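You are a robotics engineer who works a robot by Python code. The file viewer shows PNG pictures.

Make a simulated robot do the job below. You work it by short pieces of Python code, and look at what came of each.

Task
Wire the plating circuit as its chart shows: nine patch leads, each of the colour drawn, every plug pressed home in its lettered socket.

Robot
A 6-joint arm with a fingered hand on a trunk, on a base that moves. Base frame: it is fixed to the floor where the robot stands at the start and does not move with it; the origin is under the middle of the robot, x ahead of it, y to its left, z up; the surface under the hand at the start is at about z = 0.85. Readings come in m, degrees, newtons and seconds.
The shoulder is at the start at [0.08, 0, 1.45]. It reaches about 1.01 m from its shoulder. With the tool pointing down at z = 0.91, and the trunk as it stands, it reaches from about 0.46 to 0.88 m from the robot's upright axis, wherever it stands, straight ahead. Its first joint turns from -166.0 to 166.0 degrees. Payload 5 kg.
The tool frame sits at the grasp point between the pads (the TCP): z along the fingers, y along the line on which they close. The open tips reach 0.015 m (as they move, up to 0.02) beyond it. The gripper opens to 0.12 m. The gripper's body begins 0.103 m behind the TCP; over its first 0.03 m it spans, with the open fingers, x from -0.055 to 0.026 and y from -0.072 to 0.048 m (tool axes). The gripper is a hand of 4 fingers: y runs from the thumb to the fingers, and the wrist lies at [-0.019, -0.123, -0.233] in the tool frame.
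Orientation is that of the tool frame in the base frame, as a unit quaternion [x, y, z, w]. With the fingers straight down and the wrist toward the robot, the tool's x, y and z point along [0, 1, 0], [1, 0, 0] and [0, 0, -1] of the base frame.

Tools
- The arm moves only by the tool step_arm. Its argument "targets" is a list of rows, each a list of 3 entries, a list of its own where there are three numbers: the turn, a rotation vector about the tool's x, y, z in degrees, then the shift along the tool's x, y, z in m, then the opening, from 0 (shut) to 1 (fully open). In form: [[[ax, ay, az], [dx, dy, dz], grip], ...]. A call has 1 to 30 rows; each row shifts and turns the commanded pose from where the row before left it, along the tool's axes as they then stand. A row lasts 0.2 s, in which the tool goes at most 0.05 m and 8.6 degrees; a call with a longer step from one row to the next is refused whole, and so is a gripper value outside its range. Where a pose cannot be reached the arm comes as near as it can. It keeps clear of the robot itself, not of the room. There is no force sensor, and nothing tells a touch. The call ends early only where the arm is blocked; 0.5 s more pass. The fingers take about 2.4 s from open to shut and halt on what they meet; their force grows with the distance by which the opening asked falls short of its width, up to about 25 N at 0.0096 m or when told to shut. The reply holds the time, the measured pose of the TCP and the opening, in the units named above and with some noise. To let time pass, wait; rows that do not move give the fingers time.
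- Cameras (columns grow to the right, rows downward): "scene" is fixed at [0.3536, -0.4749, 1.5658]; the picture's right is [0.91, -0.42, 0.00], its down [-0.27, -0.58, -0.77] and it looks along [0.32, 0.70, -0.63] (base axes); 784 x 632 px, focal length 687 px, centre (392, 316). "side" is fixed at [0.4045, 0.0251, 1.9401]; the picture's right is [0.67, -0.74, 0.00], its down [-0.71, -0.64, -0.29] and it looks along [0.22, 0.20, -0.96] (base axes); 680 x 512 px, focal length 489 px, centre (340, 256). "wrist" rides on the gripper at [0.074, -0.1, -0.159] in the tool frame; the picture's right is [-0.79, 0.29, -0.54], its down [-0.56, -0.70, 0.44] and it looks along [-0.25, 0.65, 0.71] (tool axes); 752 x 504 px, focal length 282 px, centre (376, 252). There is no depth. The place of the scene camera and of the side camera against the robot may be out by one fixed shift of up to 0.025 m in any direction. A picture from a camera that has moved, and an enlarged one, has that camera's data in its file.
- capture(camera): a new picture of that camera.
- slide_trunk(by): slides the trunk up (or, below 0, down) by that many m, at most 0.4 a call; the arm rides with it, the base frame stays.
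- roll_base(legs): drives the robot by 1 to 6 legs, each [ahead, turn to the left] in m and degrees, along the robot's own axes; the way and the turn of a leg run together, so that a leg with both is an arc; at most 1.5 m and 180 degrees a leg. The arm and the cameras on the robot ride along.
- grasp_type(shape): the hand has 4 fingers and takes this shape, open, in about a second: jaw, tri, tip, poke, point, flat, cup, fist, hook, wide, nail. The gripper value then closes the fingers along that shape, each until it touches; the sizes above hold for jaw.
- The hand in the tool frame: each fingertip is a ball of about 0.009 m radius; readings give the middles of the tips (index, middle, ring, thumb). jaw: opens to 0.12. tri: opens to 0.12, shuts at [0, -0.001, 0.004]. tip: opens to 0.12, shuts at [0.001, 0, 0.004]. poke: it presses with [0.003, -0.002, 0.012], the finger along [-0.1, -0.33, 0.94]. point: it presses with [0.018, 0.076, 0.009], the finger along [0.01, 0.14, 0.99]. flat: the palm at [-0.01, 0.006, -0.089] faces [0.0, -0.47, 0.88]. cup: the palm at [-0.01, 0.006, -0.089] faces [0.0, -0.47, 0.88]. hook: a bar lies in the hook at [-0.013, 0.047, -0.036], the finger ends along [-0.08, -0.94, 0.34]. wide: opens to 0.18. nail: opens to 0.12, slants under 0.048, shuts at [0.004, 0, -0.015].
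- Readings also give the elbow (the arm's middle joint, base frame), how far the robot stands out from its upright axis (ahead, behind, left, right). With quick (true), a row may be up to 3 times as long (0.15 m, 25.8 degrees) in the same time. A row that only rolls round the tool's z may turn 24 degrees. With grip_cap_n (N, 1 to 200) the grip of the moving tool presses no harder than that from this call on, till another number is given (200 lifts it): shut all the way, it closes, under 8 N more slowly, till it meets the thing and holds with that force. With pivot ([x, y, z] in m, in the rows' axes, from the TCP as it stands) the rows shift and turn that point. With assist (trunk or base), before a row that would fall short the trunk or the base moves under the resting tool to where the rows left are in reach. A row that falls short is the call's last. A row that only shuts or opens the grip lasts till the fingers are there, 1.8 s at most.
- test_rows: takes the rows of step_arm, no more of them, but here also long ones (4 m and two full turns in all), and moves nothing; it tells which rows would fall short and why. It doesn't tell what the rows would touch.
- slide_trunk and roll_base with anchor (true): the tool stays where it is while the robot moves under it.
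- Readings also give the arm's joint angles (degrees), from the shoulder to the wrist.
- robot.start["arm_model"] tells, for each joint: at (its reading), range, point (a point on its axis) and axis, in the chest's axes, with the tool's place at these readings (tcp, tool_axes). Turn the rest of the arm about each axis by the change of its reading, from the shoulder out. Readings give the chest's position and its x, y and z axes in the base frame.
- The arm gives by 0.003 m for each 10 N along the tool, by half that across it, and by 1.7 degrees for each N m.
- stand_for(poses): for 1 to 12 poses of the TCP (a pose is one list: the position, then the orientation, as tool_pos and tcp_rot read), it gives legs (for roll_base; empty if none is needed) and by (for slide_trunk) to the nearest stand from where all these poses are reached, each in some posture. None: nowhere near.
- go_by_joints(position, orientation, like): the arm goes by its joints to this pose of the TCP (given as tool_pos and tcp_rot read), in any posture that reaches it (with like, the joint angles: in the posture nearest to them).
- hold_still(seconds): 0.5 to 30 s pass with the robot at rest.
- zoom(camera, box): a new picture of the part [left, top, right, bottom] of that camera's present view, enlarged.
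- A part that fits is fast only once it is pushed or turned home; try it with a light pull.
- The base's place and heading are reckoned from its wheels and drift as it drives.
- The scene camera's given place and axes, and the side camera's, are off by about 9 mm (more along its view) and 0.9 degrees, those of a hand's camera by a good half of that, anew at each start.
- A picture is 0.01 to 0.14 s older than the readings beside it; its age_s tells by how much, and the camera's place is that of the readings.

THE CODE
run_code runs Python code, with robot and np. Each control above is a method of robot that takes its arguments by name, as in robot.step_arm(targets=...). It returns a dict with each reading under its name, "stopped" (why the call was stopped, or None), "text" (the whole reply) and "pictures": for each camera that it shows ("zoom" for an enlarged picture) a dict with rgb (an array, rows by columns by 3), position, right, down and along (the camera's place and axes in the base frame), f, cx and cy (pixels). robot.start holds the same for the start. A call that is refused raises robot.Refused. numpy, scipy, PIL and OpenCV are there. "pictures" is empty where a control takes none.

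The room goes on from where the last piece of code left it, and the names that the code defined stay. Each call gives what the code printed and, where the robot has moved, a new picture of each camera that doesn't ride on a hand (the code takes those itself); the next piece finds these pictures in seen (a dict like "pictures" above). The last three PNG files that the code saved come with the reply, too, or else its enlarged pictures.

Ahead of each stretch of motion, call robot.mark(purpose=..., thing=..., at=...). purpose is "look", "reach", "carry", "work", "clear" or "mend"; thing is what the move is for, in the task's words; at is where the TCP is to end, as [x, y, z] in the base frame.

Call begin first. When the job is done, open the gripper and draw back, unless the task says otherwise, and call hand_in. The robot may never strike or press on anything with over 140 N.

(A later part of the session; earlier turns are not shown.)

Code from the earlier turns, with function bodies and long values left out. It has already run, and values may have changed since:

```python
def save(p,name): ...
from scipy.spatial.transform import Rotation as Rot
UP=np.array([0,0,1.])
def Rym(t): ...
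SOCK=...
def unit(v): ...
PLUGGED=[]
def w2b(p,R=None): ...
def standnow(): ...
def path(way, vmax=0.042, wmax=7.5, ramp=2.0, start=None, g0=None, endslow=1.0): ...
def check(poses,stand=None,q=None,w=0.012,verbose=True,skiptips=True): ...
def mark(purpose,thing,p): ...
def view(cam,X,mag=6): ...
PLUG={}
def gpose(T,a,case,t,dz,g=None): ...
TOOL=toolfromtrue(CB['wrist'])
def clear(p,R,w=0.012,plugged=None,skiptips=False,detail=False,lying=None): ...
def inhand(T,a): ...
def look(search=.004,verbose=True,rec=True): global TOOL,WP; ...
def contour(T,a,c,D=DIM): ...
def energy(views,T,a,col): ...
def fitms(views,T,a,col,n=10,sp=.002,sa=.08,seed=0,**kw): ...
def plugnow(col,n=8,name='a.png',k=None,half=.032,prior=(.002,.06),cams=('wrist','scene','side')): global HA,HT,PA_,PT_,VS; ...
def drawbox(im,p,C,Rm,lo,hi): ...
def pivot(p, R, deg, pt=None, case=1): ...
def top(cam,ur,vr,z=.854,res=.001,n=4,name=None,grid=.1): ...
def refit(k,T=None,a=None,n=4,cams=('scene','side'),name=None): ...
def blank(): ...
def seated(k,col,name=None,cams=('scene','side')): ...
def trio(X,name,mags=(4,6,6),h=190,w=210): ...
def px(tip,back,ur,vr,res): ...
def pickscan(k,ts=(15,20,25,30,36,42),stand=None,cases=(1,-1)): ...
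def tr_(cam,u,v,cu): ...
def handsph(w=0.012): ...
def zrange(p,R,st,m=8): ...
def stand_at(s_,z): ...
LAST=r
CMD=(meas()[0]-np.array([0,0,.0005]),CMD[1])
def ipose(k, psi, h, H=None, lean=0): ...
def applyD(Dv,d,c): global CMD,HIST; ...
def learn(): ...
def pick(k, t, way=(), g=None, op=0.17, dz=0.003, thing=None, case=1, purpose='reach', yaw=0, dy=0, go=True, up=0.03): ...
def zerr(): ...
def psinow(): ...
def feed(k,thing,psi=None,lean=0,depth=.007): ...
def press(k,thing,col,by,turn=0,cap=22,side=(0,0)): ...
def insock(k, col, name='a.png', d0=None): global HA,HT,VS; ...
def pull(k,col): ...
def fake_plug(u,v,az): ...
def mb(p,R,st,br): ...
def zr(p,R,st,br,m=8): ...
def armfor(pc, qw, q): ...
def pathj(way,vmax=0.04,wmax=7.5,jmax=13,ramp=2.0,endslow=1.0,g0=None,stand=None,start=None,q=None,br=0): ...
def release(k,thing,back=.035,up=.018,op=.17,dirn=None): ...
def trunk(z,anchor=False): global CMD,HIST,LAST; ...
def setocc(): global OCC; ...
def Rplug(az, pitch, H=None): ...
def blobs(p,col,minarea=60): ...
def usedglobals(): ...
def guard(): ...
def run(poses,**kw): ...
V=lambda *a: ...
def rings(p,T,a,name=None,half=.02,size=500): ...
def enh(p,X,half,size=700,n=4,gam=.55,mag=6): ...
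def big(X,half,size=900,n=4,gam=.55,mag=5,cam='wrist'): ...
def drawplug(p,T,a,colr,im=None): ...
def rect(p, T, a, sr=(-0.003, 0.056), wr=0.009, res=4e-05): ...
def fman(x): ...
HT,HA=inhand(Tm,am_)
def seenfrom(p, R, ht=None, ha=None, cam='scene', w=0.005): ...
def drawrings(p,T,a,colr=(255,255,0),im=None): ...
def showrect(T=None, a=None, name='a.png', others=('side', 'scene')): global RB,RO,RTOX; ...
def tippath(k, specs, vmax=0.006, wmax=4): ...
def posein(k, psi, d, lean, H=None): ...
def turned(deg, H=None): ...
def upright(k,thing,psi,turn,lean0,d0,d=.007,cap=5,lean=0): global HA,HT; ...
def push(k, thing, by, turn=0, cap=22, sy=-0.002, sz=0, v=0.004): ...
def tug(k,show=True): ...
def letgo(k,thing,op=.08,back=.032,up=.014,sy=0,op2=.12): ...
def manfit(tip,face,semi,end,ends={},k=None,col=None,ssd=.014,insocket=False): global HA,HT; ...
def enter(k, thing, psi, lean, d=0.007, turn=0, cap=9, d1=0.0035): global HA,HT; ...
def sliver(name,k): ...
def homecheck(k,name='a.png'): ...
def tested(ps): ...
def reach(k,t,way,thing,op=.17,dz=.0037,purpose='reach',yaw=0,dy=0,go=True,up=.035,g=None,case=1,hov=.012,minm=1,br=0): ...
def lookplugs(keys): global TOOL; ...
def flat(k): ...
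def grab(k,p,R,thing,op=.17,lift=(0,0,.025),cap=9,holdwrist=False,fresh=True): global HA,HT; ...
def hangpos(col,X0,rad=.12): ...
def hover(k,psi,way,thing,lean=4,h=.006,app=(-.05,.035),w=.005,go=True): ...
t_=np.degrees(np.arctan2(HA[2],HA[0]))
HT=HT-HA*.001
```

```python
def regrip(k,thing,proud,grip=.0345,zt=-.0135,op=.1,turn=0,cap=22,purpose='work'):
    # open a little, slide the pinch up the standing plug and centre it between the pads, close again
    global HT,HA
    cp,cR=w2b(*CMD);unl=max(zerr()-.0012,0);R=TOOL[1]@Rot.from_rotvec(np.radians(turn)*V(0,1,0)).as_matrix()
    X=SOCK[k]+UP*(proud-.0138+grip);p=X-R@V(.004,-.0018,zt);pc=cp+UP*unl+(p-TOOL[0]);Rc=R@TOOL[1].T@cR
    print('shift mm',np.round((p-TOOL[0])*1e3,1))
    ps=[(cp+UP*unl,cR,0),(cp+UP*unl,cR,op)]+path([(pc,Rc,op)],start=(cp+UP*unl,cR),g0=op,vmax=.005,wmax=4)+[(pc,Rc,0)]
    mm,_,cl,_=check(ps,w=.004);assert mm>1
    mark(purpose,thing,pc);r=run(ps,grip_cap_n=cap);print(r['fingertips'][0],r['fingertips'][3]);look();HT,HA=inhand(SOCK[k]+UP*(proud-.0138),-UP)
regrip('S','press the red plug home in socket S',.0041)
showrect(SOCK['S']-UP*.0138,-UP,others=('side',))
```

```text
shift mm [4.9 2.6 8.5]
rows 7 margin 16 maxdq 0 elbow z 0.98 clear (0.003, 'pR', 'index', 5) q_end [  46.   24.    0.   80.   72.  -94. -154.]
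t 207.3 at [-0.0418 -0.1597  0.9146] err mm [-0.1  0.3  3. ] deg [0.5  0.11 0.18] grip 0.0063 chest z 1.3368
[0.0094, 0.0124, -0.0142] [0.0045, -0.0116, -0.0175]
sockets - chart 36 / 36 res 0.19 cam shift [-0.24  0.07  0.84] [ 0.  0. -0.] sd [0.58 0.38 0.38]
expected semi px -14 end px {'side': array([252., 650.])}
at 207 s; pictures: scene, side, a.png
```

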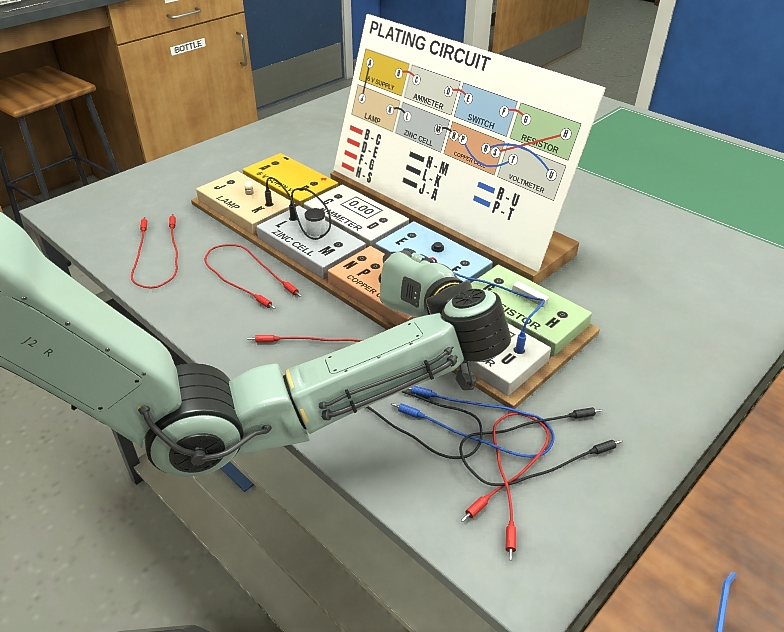

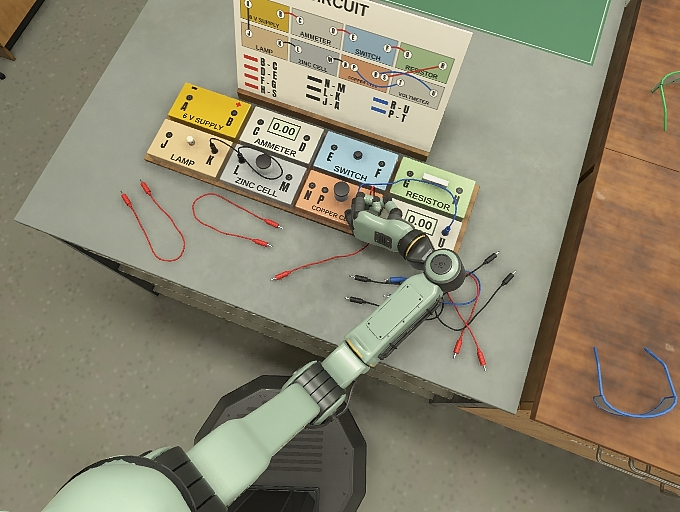

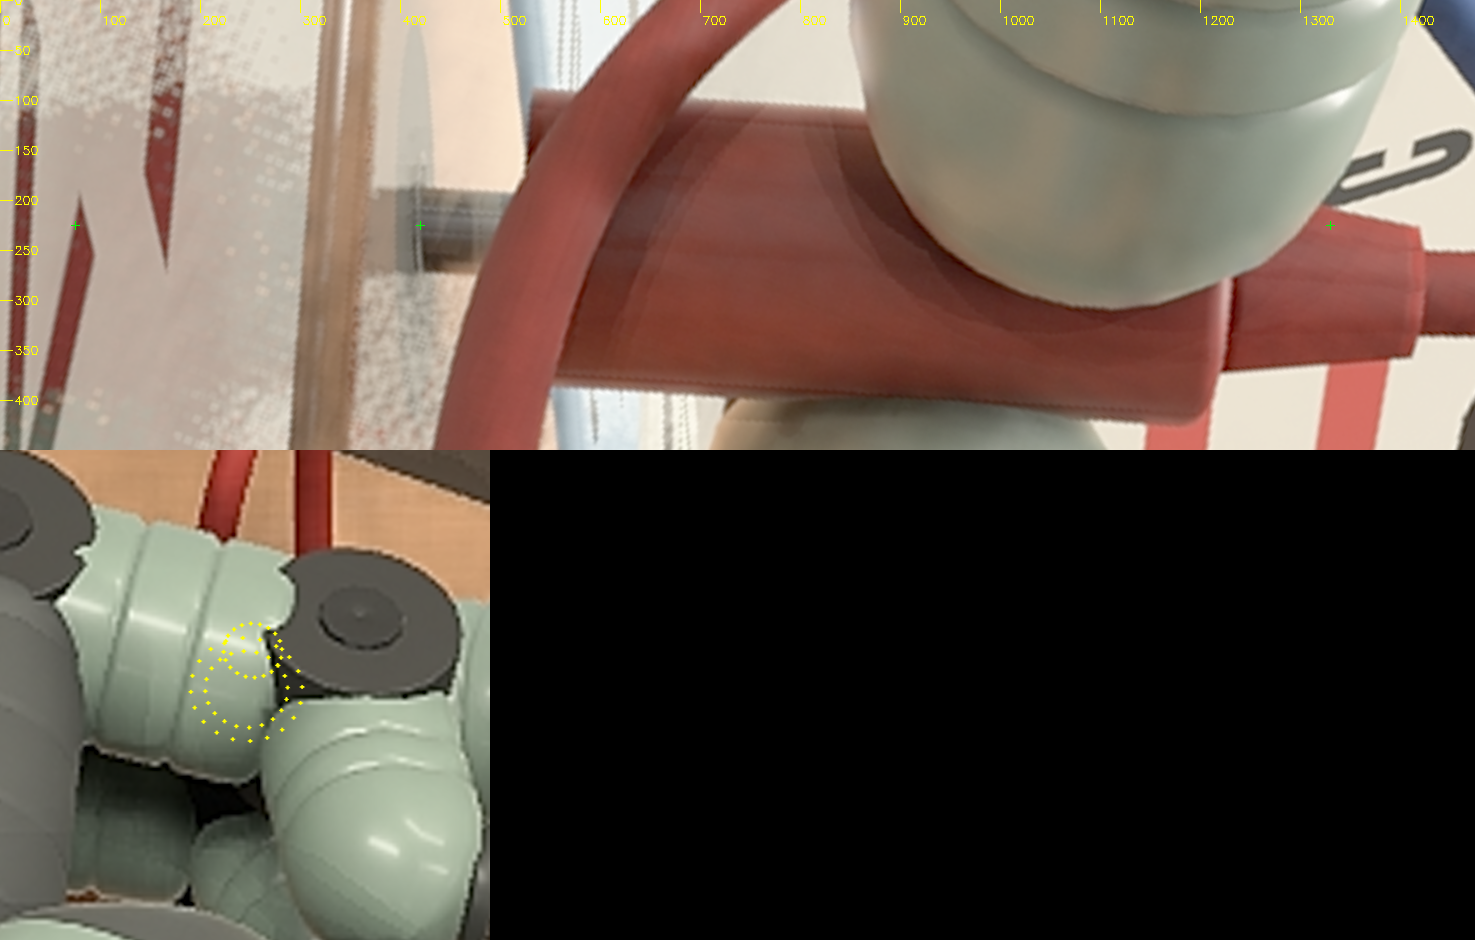

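```python
push('S','press the red plug home in socket S',.009,sy=-.0035,sz=-.0005)
look();showrect(SOCK['S']-UP*.0138,-UP,others=('side',))
```

```text
rows 5 margin 16 maxdq 1 elbow z 0.98 clear (0.0037, 'pR', 'index', 0) q_end [  46.   24.    0.   78.   72.  -94. -156.]
cam []
t 208.8 at [-0.0423 -0.1613  0.9072] err mm [-1.6  2.1  4.7] deg [0.5  0.11 0.18] grip 0.0056 chest z 1.3358
give mm 1.7 [0.007, 0.0121, -0.0142] [0.0029, -0.0118, -0.0181]
sockets - chart 36 / 36 res 0.20 cam shift [-0.92  1.39 -0.14] [ 0.04 -0.06  0.  ] sd [0.6  0.38 0.37]
expected semi px -9 end px {'side': array([252., 650.])}
at 209 s; pictures: scene, side, a.png
```

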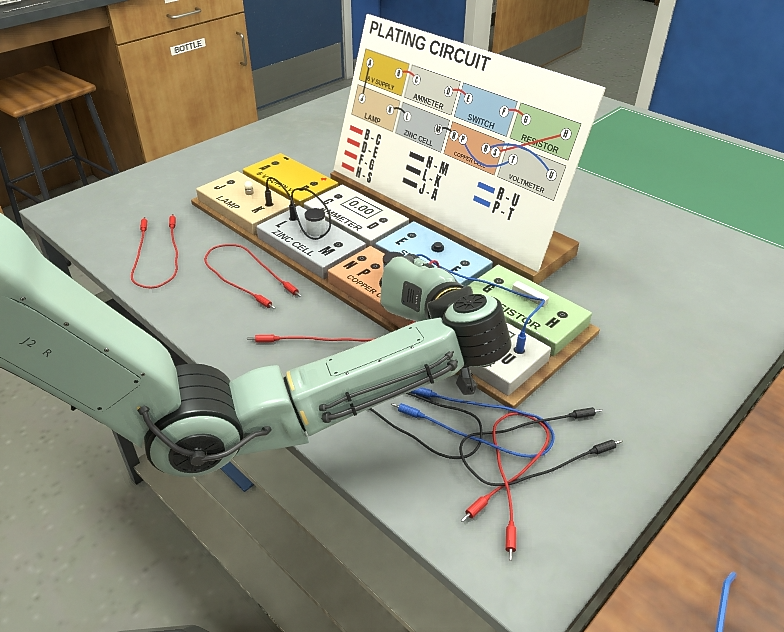

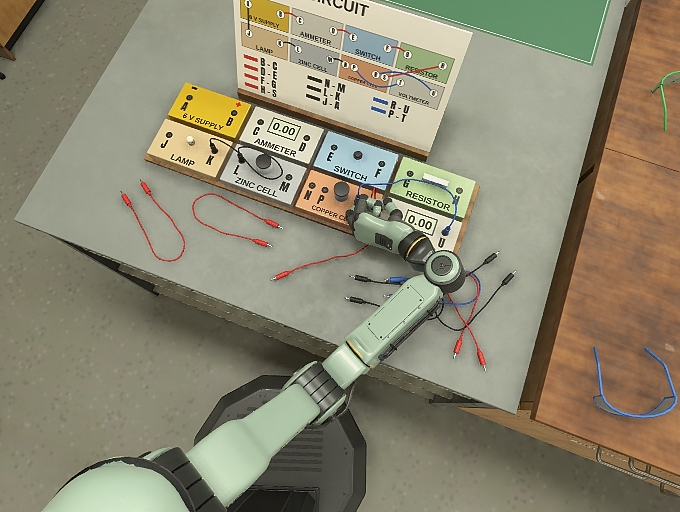

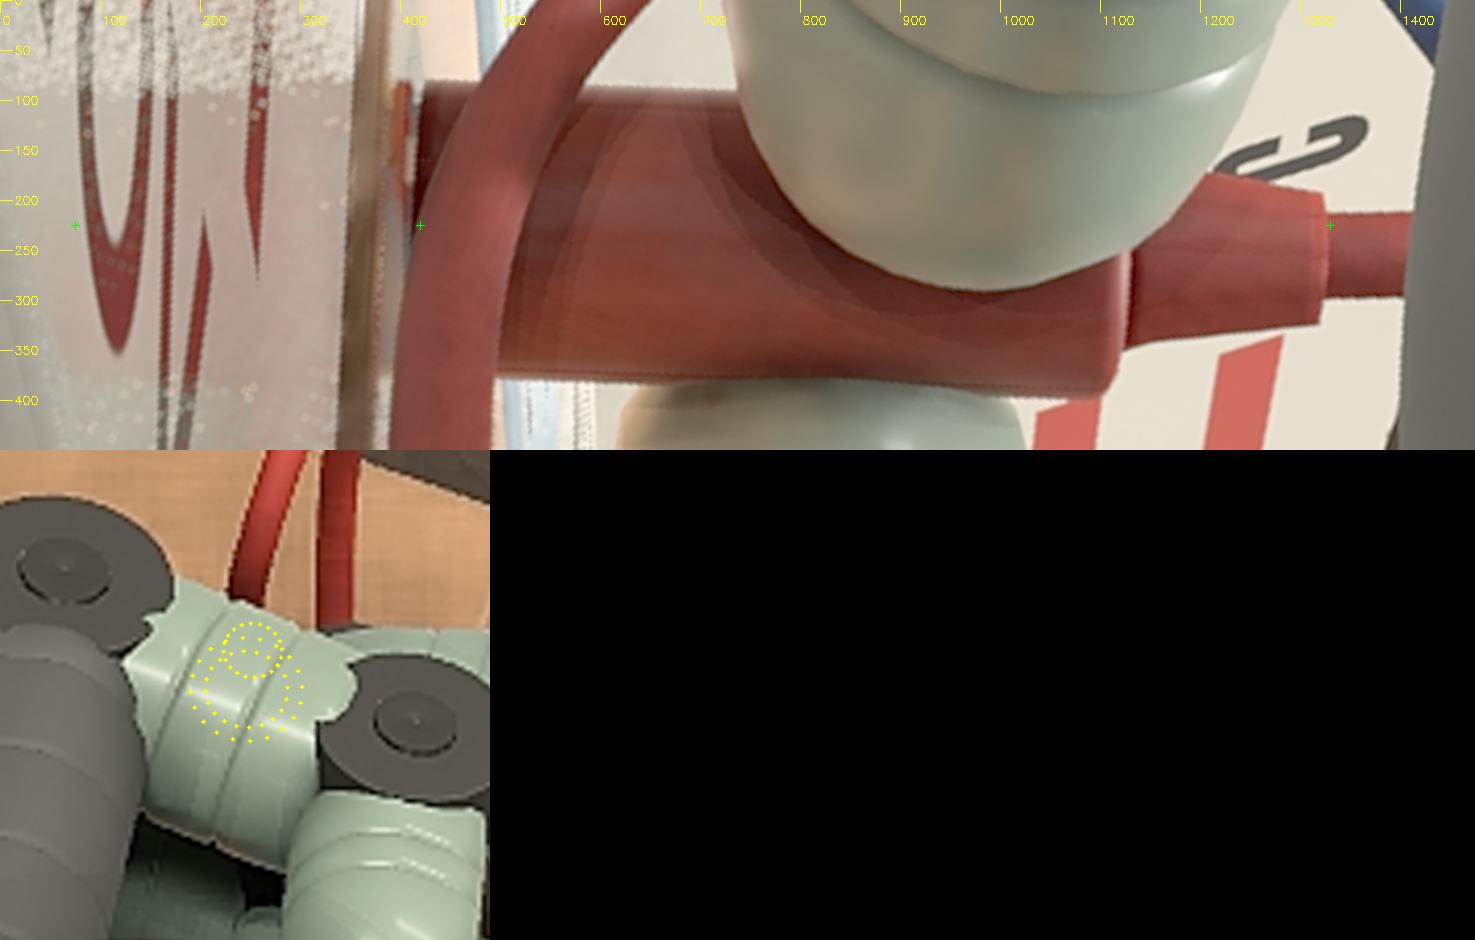

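```python
tug('S',show=False);homecheck('S')
def Ht(t): return turned(t-14.2,(V(.034,-.0034,-.0025),unit([.9657,-.04,.2444])))
def options(k,t0,plugged,psis=range(-15,150,15),lean=7,t1=28,st=None):
    st=st or standnow()
    for psi in psis:
        a=posein(k,psi,.003,lean,Ht(t0));b=posein(k,psi,.0165,0,Ht(t1));pl_=[x for x in plugged if x!=k]
        print(psi,clear(*a,.004,plugged=pl_,detail=True)[:2],[c for c in clear(*b,.004,plugged=pl_,detail=True) if c[1]!='mod' or c[2] not in('index','thumb')][:2],zr(*a,st,0),zr(*b,st,0))
options('H',16,list('LKRUS'))
print();options('H',16,list('LKRUST'),psis=(0,15,30))
```

```text
t 209.9 at [-0.0426 -0.1622  0.9081] err mm [-1.8  1.2  0.1] deg [ 0.27  0.32 -0.14] grip 0.0059 chest z 1.3366
hand rose mm 0.9 [0.007, 0.0121, -0.0142] [0.0039, -0.0118, -0.0182]
sockets - chart 36 / 36 res 0.16 cam shift [0.65 0.87 1.4 ] [-0.13 -0.08  0.03] sd [0.59 0.38 0.37]
expected semi px -10 end px {}
-15 [(0.001, 'mod', 'cam'), (0.0121, 'pR', 'wrist')] [(0.0031, 'mod', 'cam'), (0.0074, 'res', 'thumb')] 124-138 124-140
0 [(-0.02, 'pS', 'cam'), (0.001, 'mod', 'cam')] [(-0.021, 'pS', 'cam'), (0.0031, 'mod', 'cam')] 124-146 124-146
15 [(0.001, 'mod', 'cam'), (0.0169, 'res', 'index')] [(0.0031, 'mod', 'cam'), (0.0083, 'res', 'index')] 124-152 124-152
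30 [(0.0065, 'mod', 'cam'), (0.012, 'res', 'index')] [(0.0015, 'res', 'index'), (0.0284, 'board', 'cam')] 124-154 124-154
45 [(0.0083, 'res', 'index'), (0.02, 'mod', 'cam')] [(-0.0042, 'res', 'index'), (0.0208, 'pU', 'thumb')] 124-154 124-152
60 [(0.0071, 'res', 'index'), (0.0141, 'pU', 'palm')] [(-0.0054, 'res', 'index'), (0.0109, 'pU', 'palm')] 124-148 124-148
75 [(0.0059, 'pU', 'palm'), (0.0069, 'res', 'index')] [(-0.0054, 'res', 'index'), (0.0019, 'pU', 'palm')] 124-142 124-144
90 [(0.0046, 'pU', 'palm'), (0.0071, 'res', 'index')] [(-0.0041, 'res', 'index'), (0.0004, 'pU', 'palm')] 124-136 124-138
105 [(0.0055, 'pU', 'palm'), (0.0087, 'res', 'index')] [(0.0014, 'pU', 'palm'), (0.0017, 'res', 'index')] 124-126 124-126
120 [(0.0094, 'pU', 'palm'), (0.0125, 'res', 'index')] [(0.0065, 'pU', 'palm'), (0.0085, 'res', 'index')] - -
135 [(0.0171, 'res', 'index'), (0.021, 'mod', 'thumb')] [(0.0151, 'res', 'index'), (0.0233, 'pU', 'index')] - -

0 [(-0.02, 'pS', 'cam'), (0.001, 'mod', 'cam')] [(-0.021, 'pS', 'cam'), (0.0031, 'mod', 'cam')] 124-146 124-146
15 [(0.001, 'mod', 'cam'), (0.0148, 'pT', 'cam')] [(0.0031, 'mod', 'cam'), (0.0083, 'res', 'index')] 124-152 124-152
30 [(0.0065, 'mod', 'cam'), (0.012, 'res', 'index')] [(0.0015, 'res', 'index'), (0.0284, 'board', 'cam')] 124-154 124-154
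at 210 s; pictures: scene, side, a.png
```

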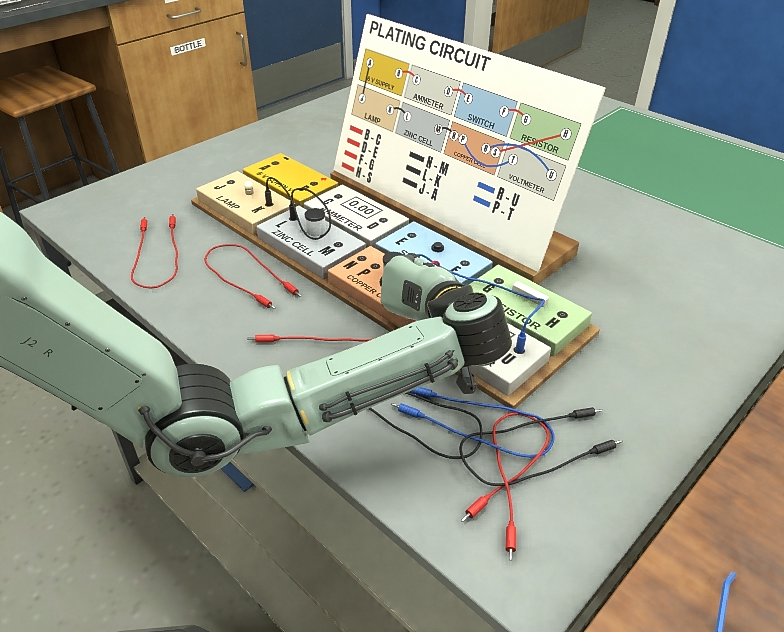

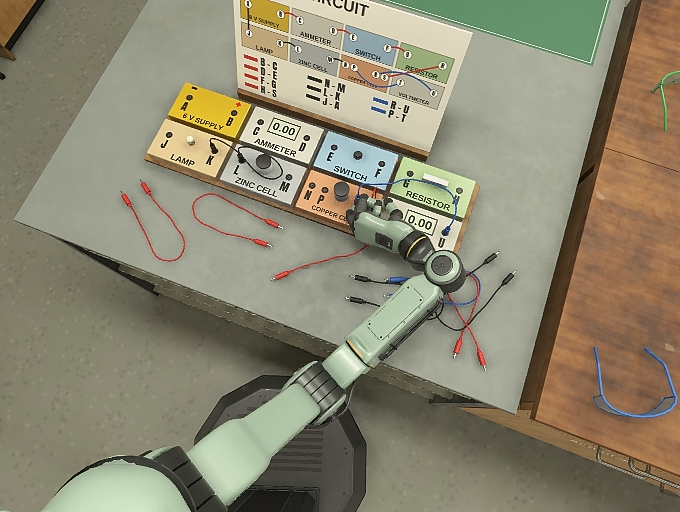

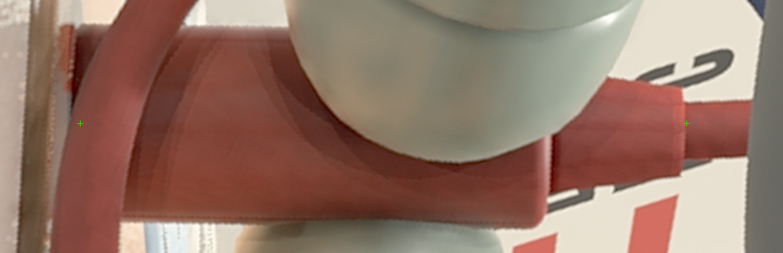

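```python
hd=letgo('S','red plug in socket S',op=.1,sy=-.0012,op2=.13);PLUGGED.append('S')
OCC=None;ur,vr=(-.39,.12),(-.42,.06)
o=top('side',ur,vr,res=.0006,name='a.png');blank()
```

```text
rows 5 margin 17 maxdq 2 elbow z 0.97 clear (0.0068, 'pR', 'index', 0) q_end [  49.   22.    0.   85.   73.  -98. -153.]
t 211.4 at [-0.0701 -0.179   0.9235] err mm [-1.1 -0.3  1.5] deg [0.4  0.17 0.08] grip 0.0147 chest z 1.3369
at 211 s; pictures: scene, side, a.png, z.png
```

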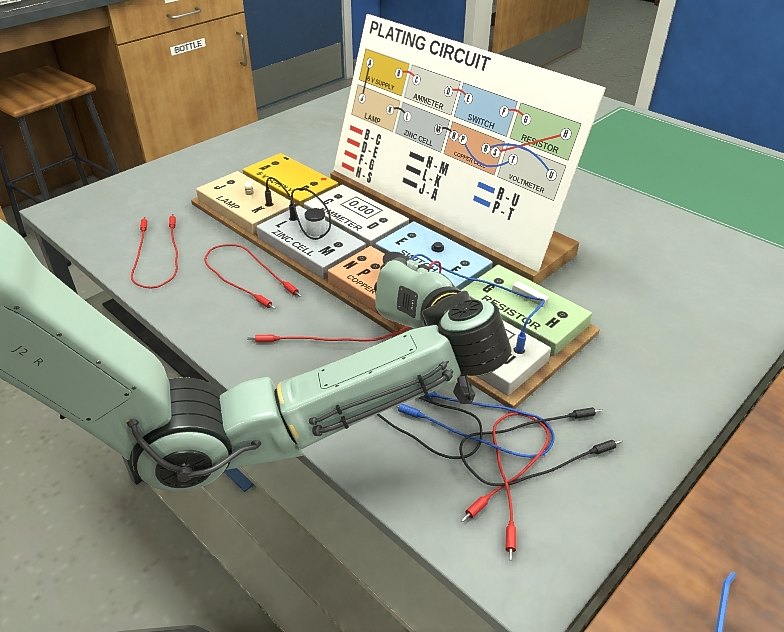

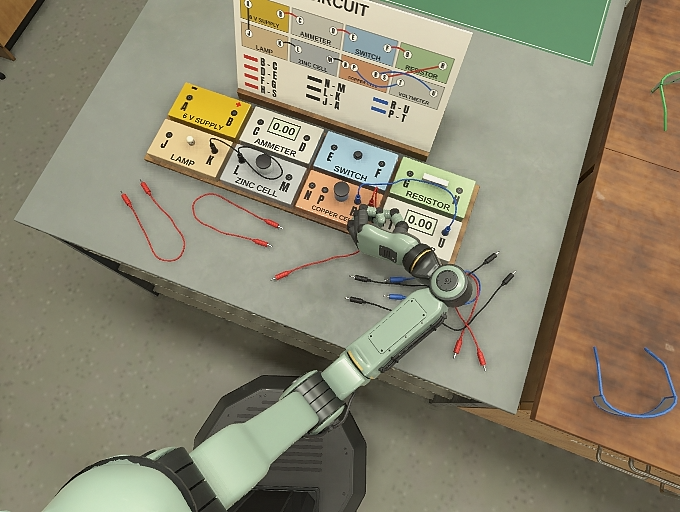

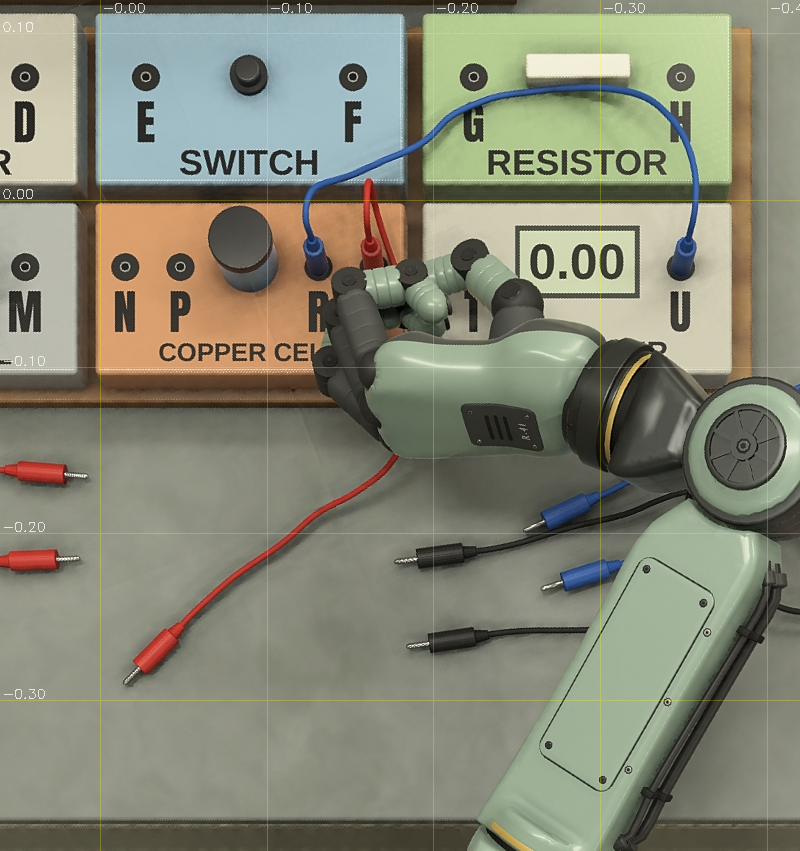

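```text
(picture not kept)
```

```python
refit('R3b',*px((124,685),(183,625),ur,vr,.0006))
cp=w2b(*CMD)[0]
p,R,ps=reach('R3b',19,[(cp+V(-.03,-.01,.04),None,.15),(V(-.19,-.11,.99),None,.17)],'free plug of the red lead')
look();setocc();refit('R3b',cams=('wrist','scene','side'),name='a.png')
```

```text
R3b energy [np.float64(84.9), np.float64(84.8), np.float64(84.8), np.float64(84.7), np.float64(84.4)] tip spread mm [0.   0.   0.02]
plug tip [-0.2907 -0.0143  0.8563] axis [-0.7103  0.7039 -0.0057] inl [62, 49] sd mm [0.03 0.03 0.05]
rows 18 margin 6 maxdq 12 elbow z 0.93 clear (0.0163, 'table', 'thumb', 17) q_end [  30.    4.    0.  116.   42. -106.  -33.]
grasp clear [(0.0043, 'table', 'thumb'), (0.0333, 'R2b', 'index'), (0.0608, 'R2a', 'index')] marg 10
t 215.4 at [-0.2686 -0.0349  0.8554] err mm [-1.1  0.9 -0.3] deg [0.22 0.08 0.05] grip 0.0196 chest z 1.337
sockets ABDJ chart 46 / 46 res 0.34 cam shift [-0.23  1.34  1.67] [ 0.04  0.01 -0.02] sd [0.21 0.27 0.22]
R3b energy [np.float64(61.8), np.float64(61.1), np.float64(60.0), np.float64(59.7), np.float64(58.6)] tip spread mm [0.01 0.01 0.07]
plug tip [-0.2907 -0.0144  0.856 ] axis [-0.7126  0.7012 -0.0199] inl [52, 0, 35] sd mm [0.04 0.04 0.13]
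at 215 s; pictures: scene, side, a.png
```

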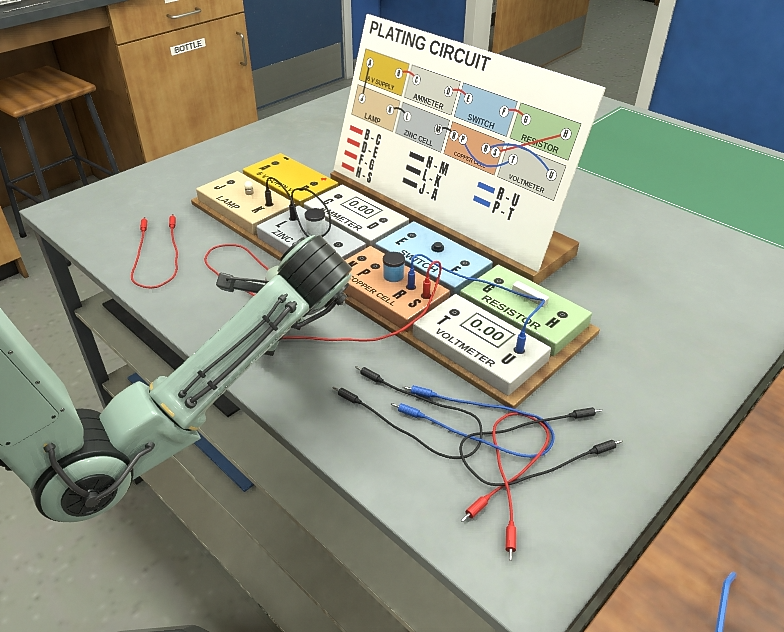

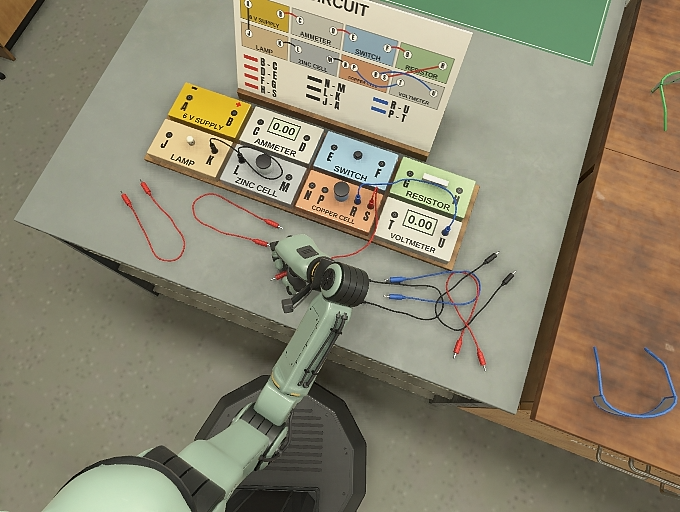

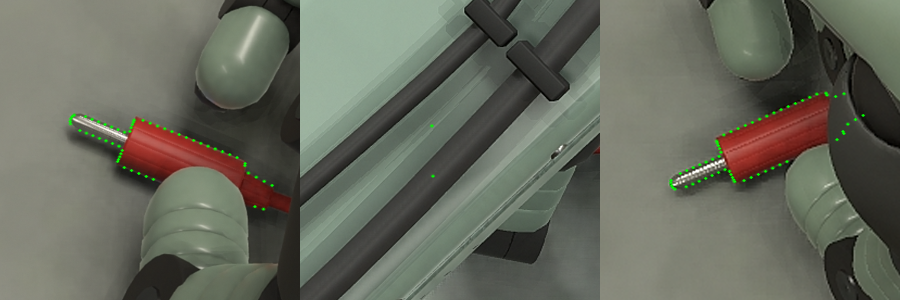

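```python
p,R=gpose(*flat('R3b'),1,19,.0037,.0348)
grab('R3b',p,R,'red lead to socket H',lift=(.004,-.004,.022),fresh=False)
```

```text
corr mm [ 0.9  0.3 -0.6]
t 217.6 at [-0.2658 -0.0382  0.8433] err mm [-0.5 -1.3  0.2] deg [-0.05 -0.21 -0.12] grip 0.0059 chest z 1.3369
[0.0055, 0.0098, -0.0151] [0.0029, -0.0153, -0.0174] tips z [0.8594 0.8607]
t 219.1 at [-0.2626 -0.0408  0.8664] err mm [-1.3  0.   1.3] deg [-0.05 -0.21 -0.12] grip 0.0027 chest z 1.3369
[0.0053, 0.0094, -0.0135] [0.0029, -0.0153, -0.0174]
sockets ABDJ chart 49 / 49 res 0.21 cam shift [-0.52  1.    1.05] [-0.06  0.11 -0.04] sd [0.17 0.22 0.21]
expected semi px -3 end px {'side': array([350., 649.]), 'scene': array([849., 692.])}
at 219 s; pictures: scene, side, a.png
```

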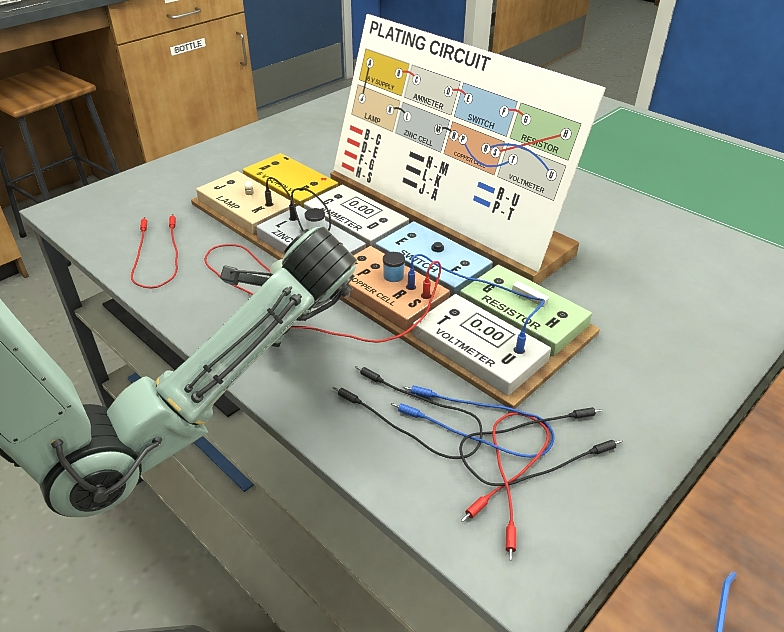

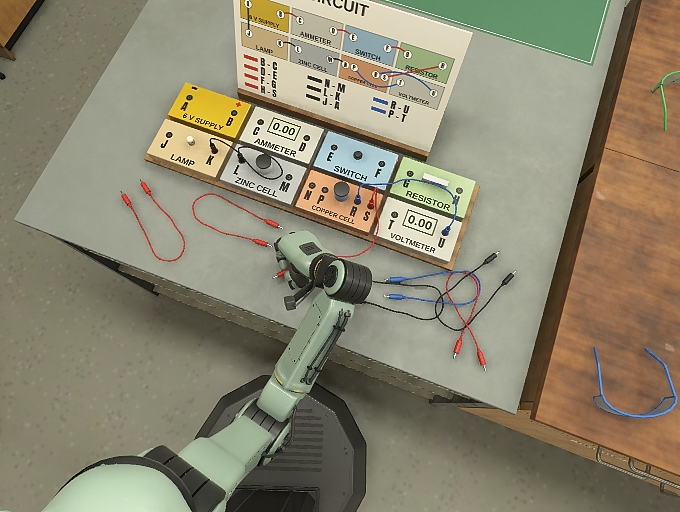

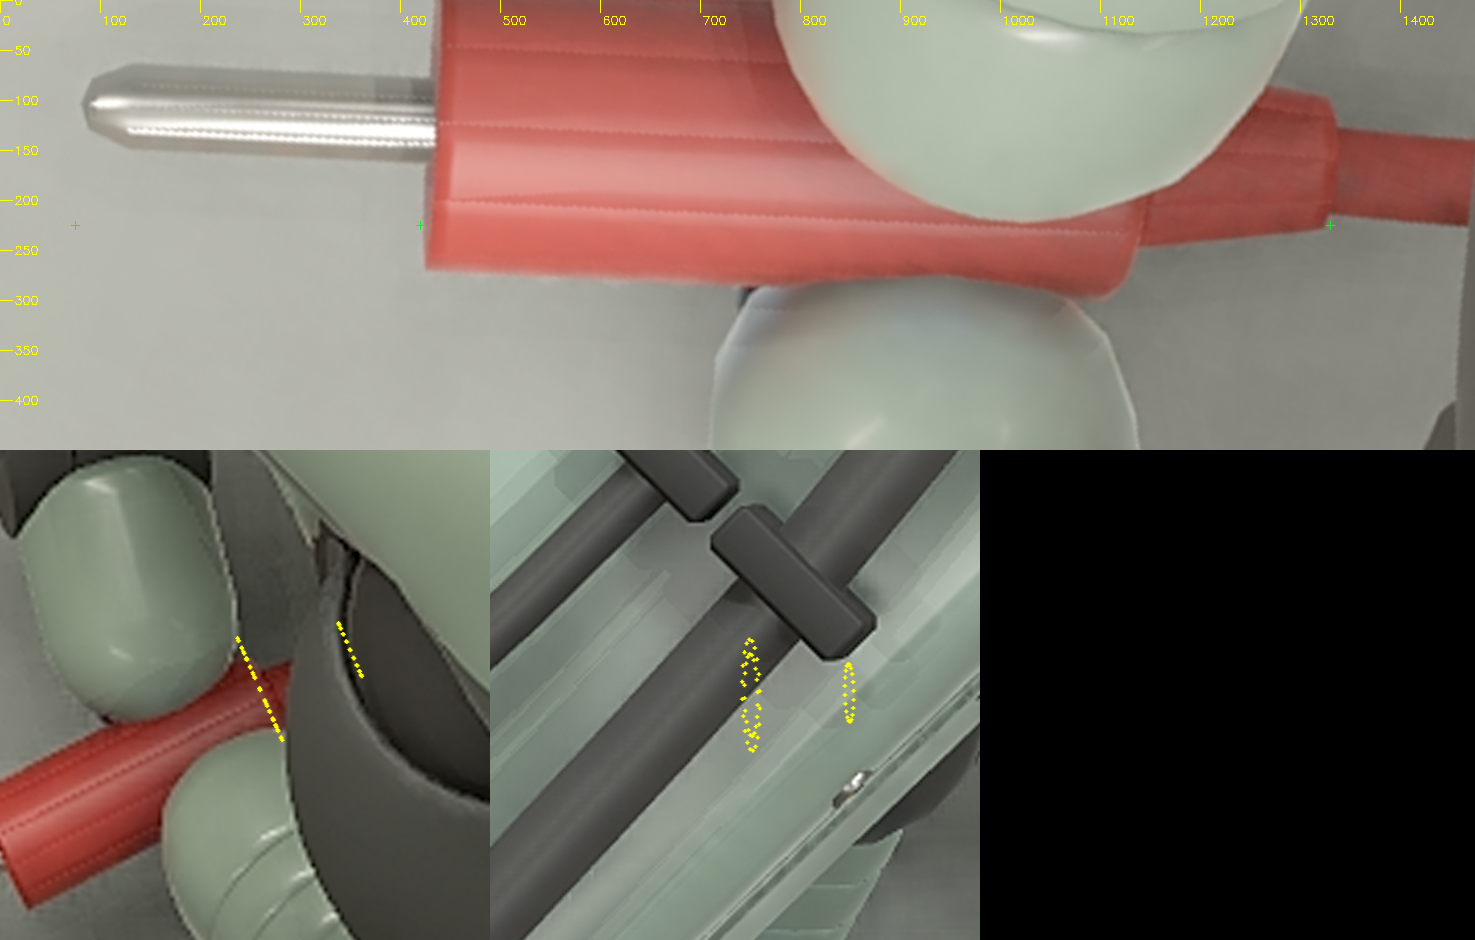

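```python
T_,a_=manfit((86,105),(433,120),3.5,(1327,163),col='R');PLUG.pop('R3b');blank()
tnow=lambda:np.degrees(np.arctan2(HA[2],HA[0]))
def opts(k,psis,lean=4,t1=25):
    st=standnow()
    for psi in psis:
        a=posein(k,psi,.003,lean);b=posein(k,psi,.0165,0,turned(t1-tnow()))
        print(psi,clear(*a,.004,detail=True,lying=PLUG)[:2],[c for c in clear(*b,.004,detail=True,lying=PLUG) if c[1]!='mod' or c[2] not in('index','thumb')][:2],round(mb(*a,st,0)),round(mb(*b,st,0)))
opts('H',(20,23,26,29,32),t1=27)
```

```text
res max 1.4 [31, 0] in hand [ 0.0356 -0.0052  0.0003] [ 0.945  -0.0685  0.3199] t=18.7 tips [12.8 14. ] sd [0.3 0.3 0.7] 
20 [(-0.0004, 'mod', 'cam'), (0.0171, 'res', 'index')] [(-0.0004, 'mod', 'cam'), (0.0077, 'res', 'index')] 64 64
23 [(0.0004, 'mod', 'cam'), (0.0162, 'res', 'index')] [(-0.0, 'mod', 'cam'), (0.0064, 'res', 'index')] 65 65
26 [(0.0016, 'mod', 'cam'), (0.0153, 'res', 'index')] [(0.0019, 'mod', 'cam'), (0.0051, 'res', 'index')] 66 66
29 [(0.0041, 'mod', 'cam'), (0.0145, 'res', 'index')] [(0.0039, 'res', 'index'), (0.0049, 'mod', 'cam')] 65 65
32 [(0.0071, 'mod', 'cam'), (0.0137, 'res', 'index')] [(0.0027, 'res', 'index'), (0.0083, 'mod', 'cam')] 64 65
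at 219 s; pictures: z.png
```

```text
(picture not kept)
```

```python
hover('H',30,[(V(-.21,-.08,.965),None,0),(V(-.11,-.19,1.06),None,0),(V(.0,-.3,1.04),None,0)],'red lead to socket H',lean=4,h=.007,app=None)
```

```text
rows 21 margin 7 maxdq 7 elbow z 0.93 clear (0.0135, 'mod', 'cam', 20) q_end [ 33.  22.   0.  84. -12. -32. -61.]
t 223.8 at [ 0.0652 -0.3557  0.9322] err mm [ 1.  -0.5  1.5] deg [-0.09 -0.11  0.08] grip 0.0016 chest z 1.337
sockets - chart 27 / 27 res 0.16 cam shift [ 0.29 -0.02 -0.3 ] [-0.07 -0.1  -0.03] sd [0.3  0.28 0.28]
expected semi px 4 end px {'side': array([281., 644.]), 'scene': array([763., 606.])}
at 224 s; pictures: scene, side, a.png
```

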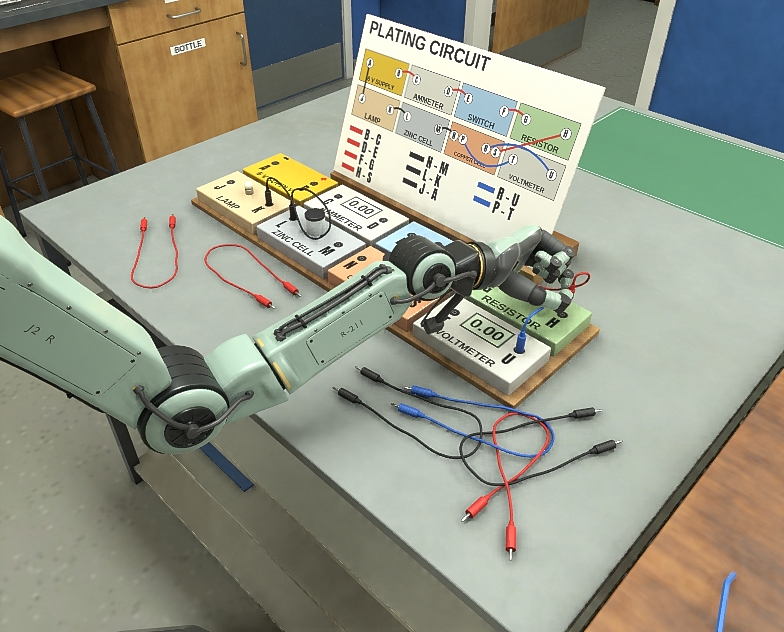

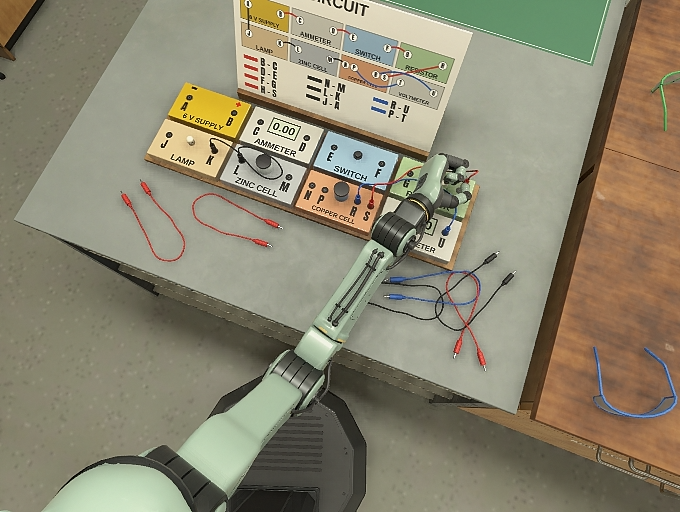

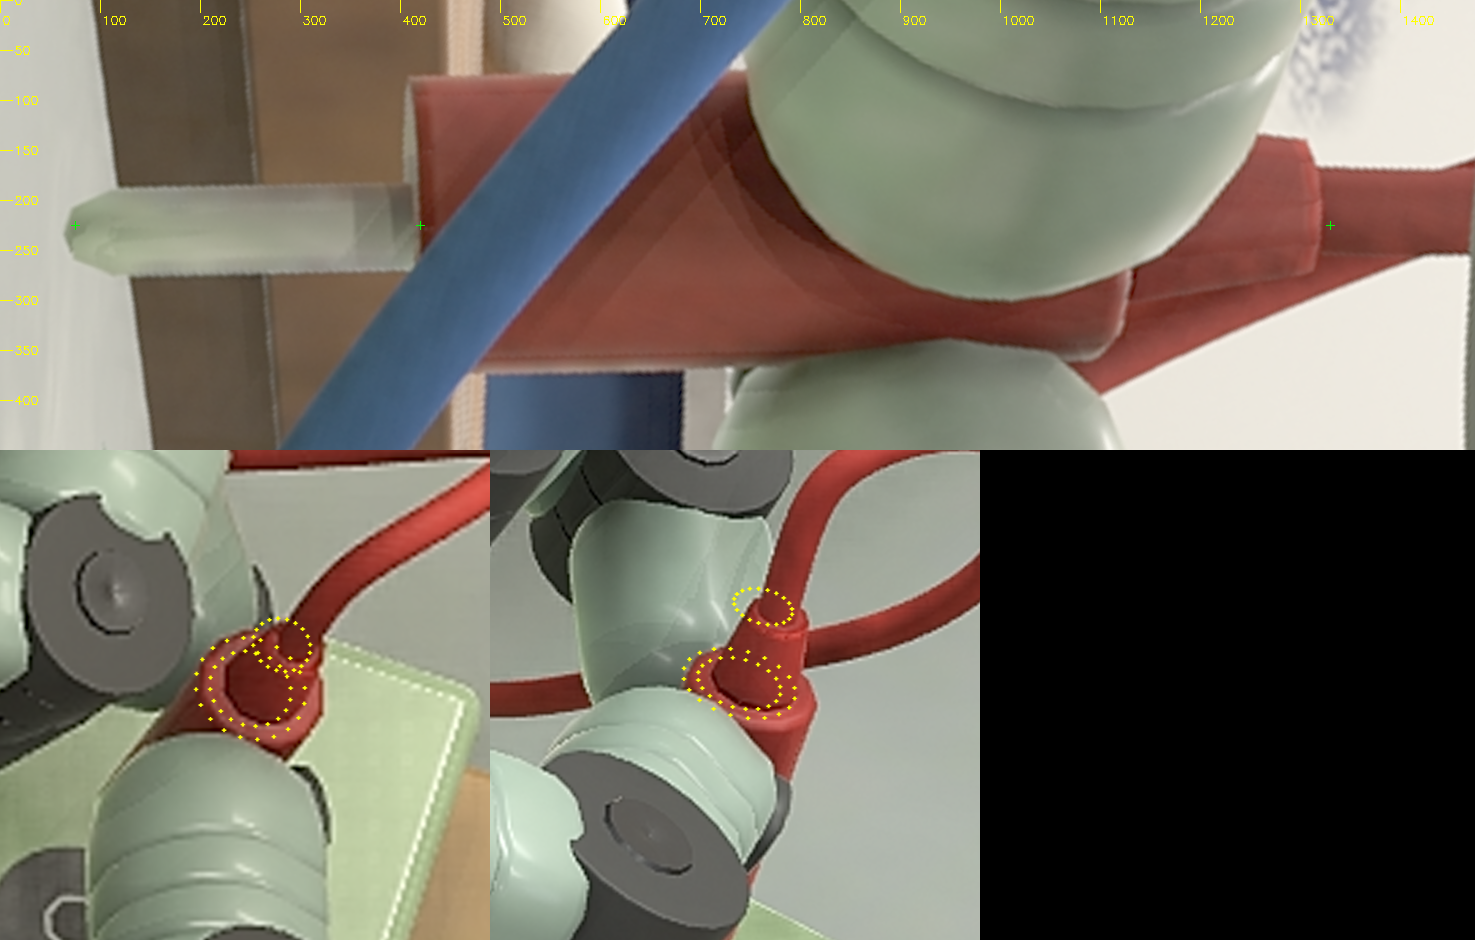

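```python
T_,a_=manfit((68,233),(410,224),6,(1307,207),{'side':(296,642),'scene':(777,613)},k='H',col='R')
print(LAST['fingertips'][0],LAST['fingertips'][3]);opts('H',(30,),t1=24);opts('H',(30,),t1=27)
save(view('side',SOCK['H']+V(0,.03,.02),4),'a.png')
```

```text
res max 1.4 [8, 13] in hand [ 0.0358 -0.0046  0.0009] [ 0.9525 -0.0585  0.299 ] t=17.4 tips [12.9 13.6] sd [0.5 0.3 0.1] ('rel', array([ 1.  , -1.1 ,  9.11]), 'lean', array([-2.1,  4.8]))
[0.0053, 0.0094, -0.0135] [0.003, -0.0146, -0.0159]
30 [(0.0038, 'mod', 'cam'), (0.0134, 'res', 'index')] [(0.0018, 'mod', 'cam'), (0.0021, 'res', 'index')] 65 65
30 [(0.0038, 'mod', 'cam'), (0.0134, 'res', 'index')] [(0.0026, 'res', 'index'), (0.0079, 'mod', 'cam')] 65 65
at 224 s; pictures: a.png
```

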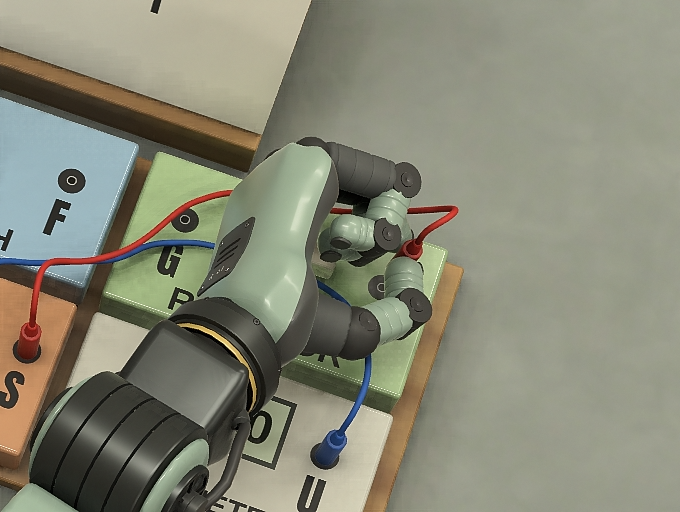

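```python
enter('H','red plug into socket H',30,5,d=.0055,turn=7,d1=.003)
```

```text
rows 8 margin 63 maxdq 2 elbow z 0.97 clear (0.005, 'mod', 'cam', 5) q_end [ 33.  22.   0.  83. -11. -33. -61.]
t 225.6 at [ 0.0627 -0.3518  0.9189] err mm [ 0.5 -0.7  2.6] deg [-0.39  0.06  0.27] grip 0.0016 chest z 1.3364
give mm 1.5 [0.0053, 0.0094, -0.0135] [0.0018, -0.0154, -0.0155]
sockets - chart 29 / 29 res 0.25 cam shift [-1.18  0.12  1.34] [ 0.06 -0.05  0.01] sd [0.29 0.28 0.27]
rel if unslipped [ 0.47  0.26 -5.  ] [-0.1 -0.3]
expected semi px -16 end px {'side': array([273., 646.]), 'scene': array([754., 606.])}
at 226 s; pictures: scene, side, a.png
```

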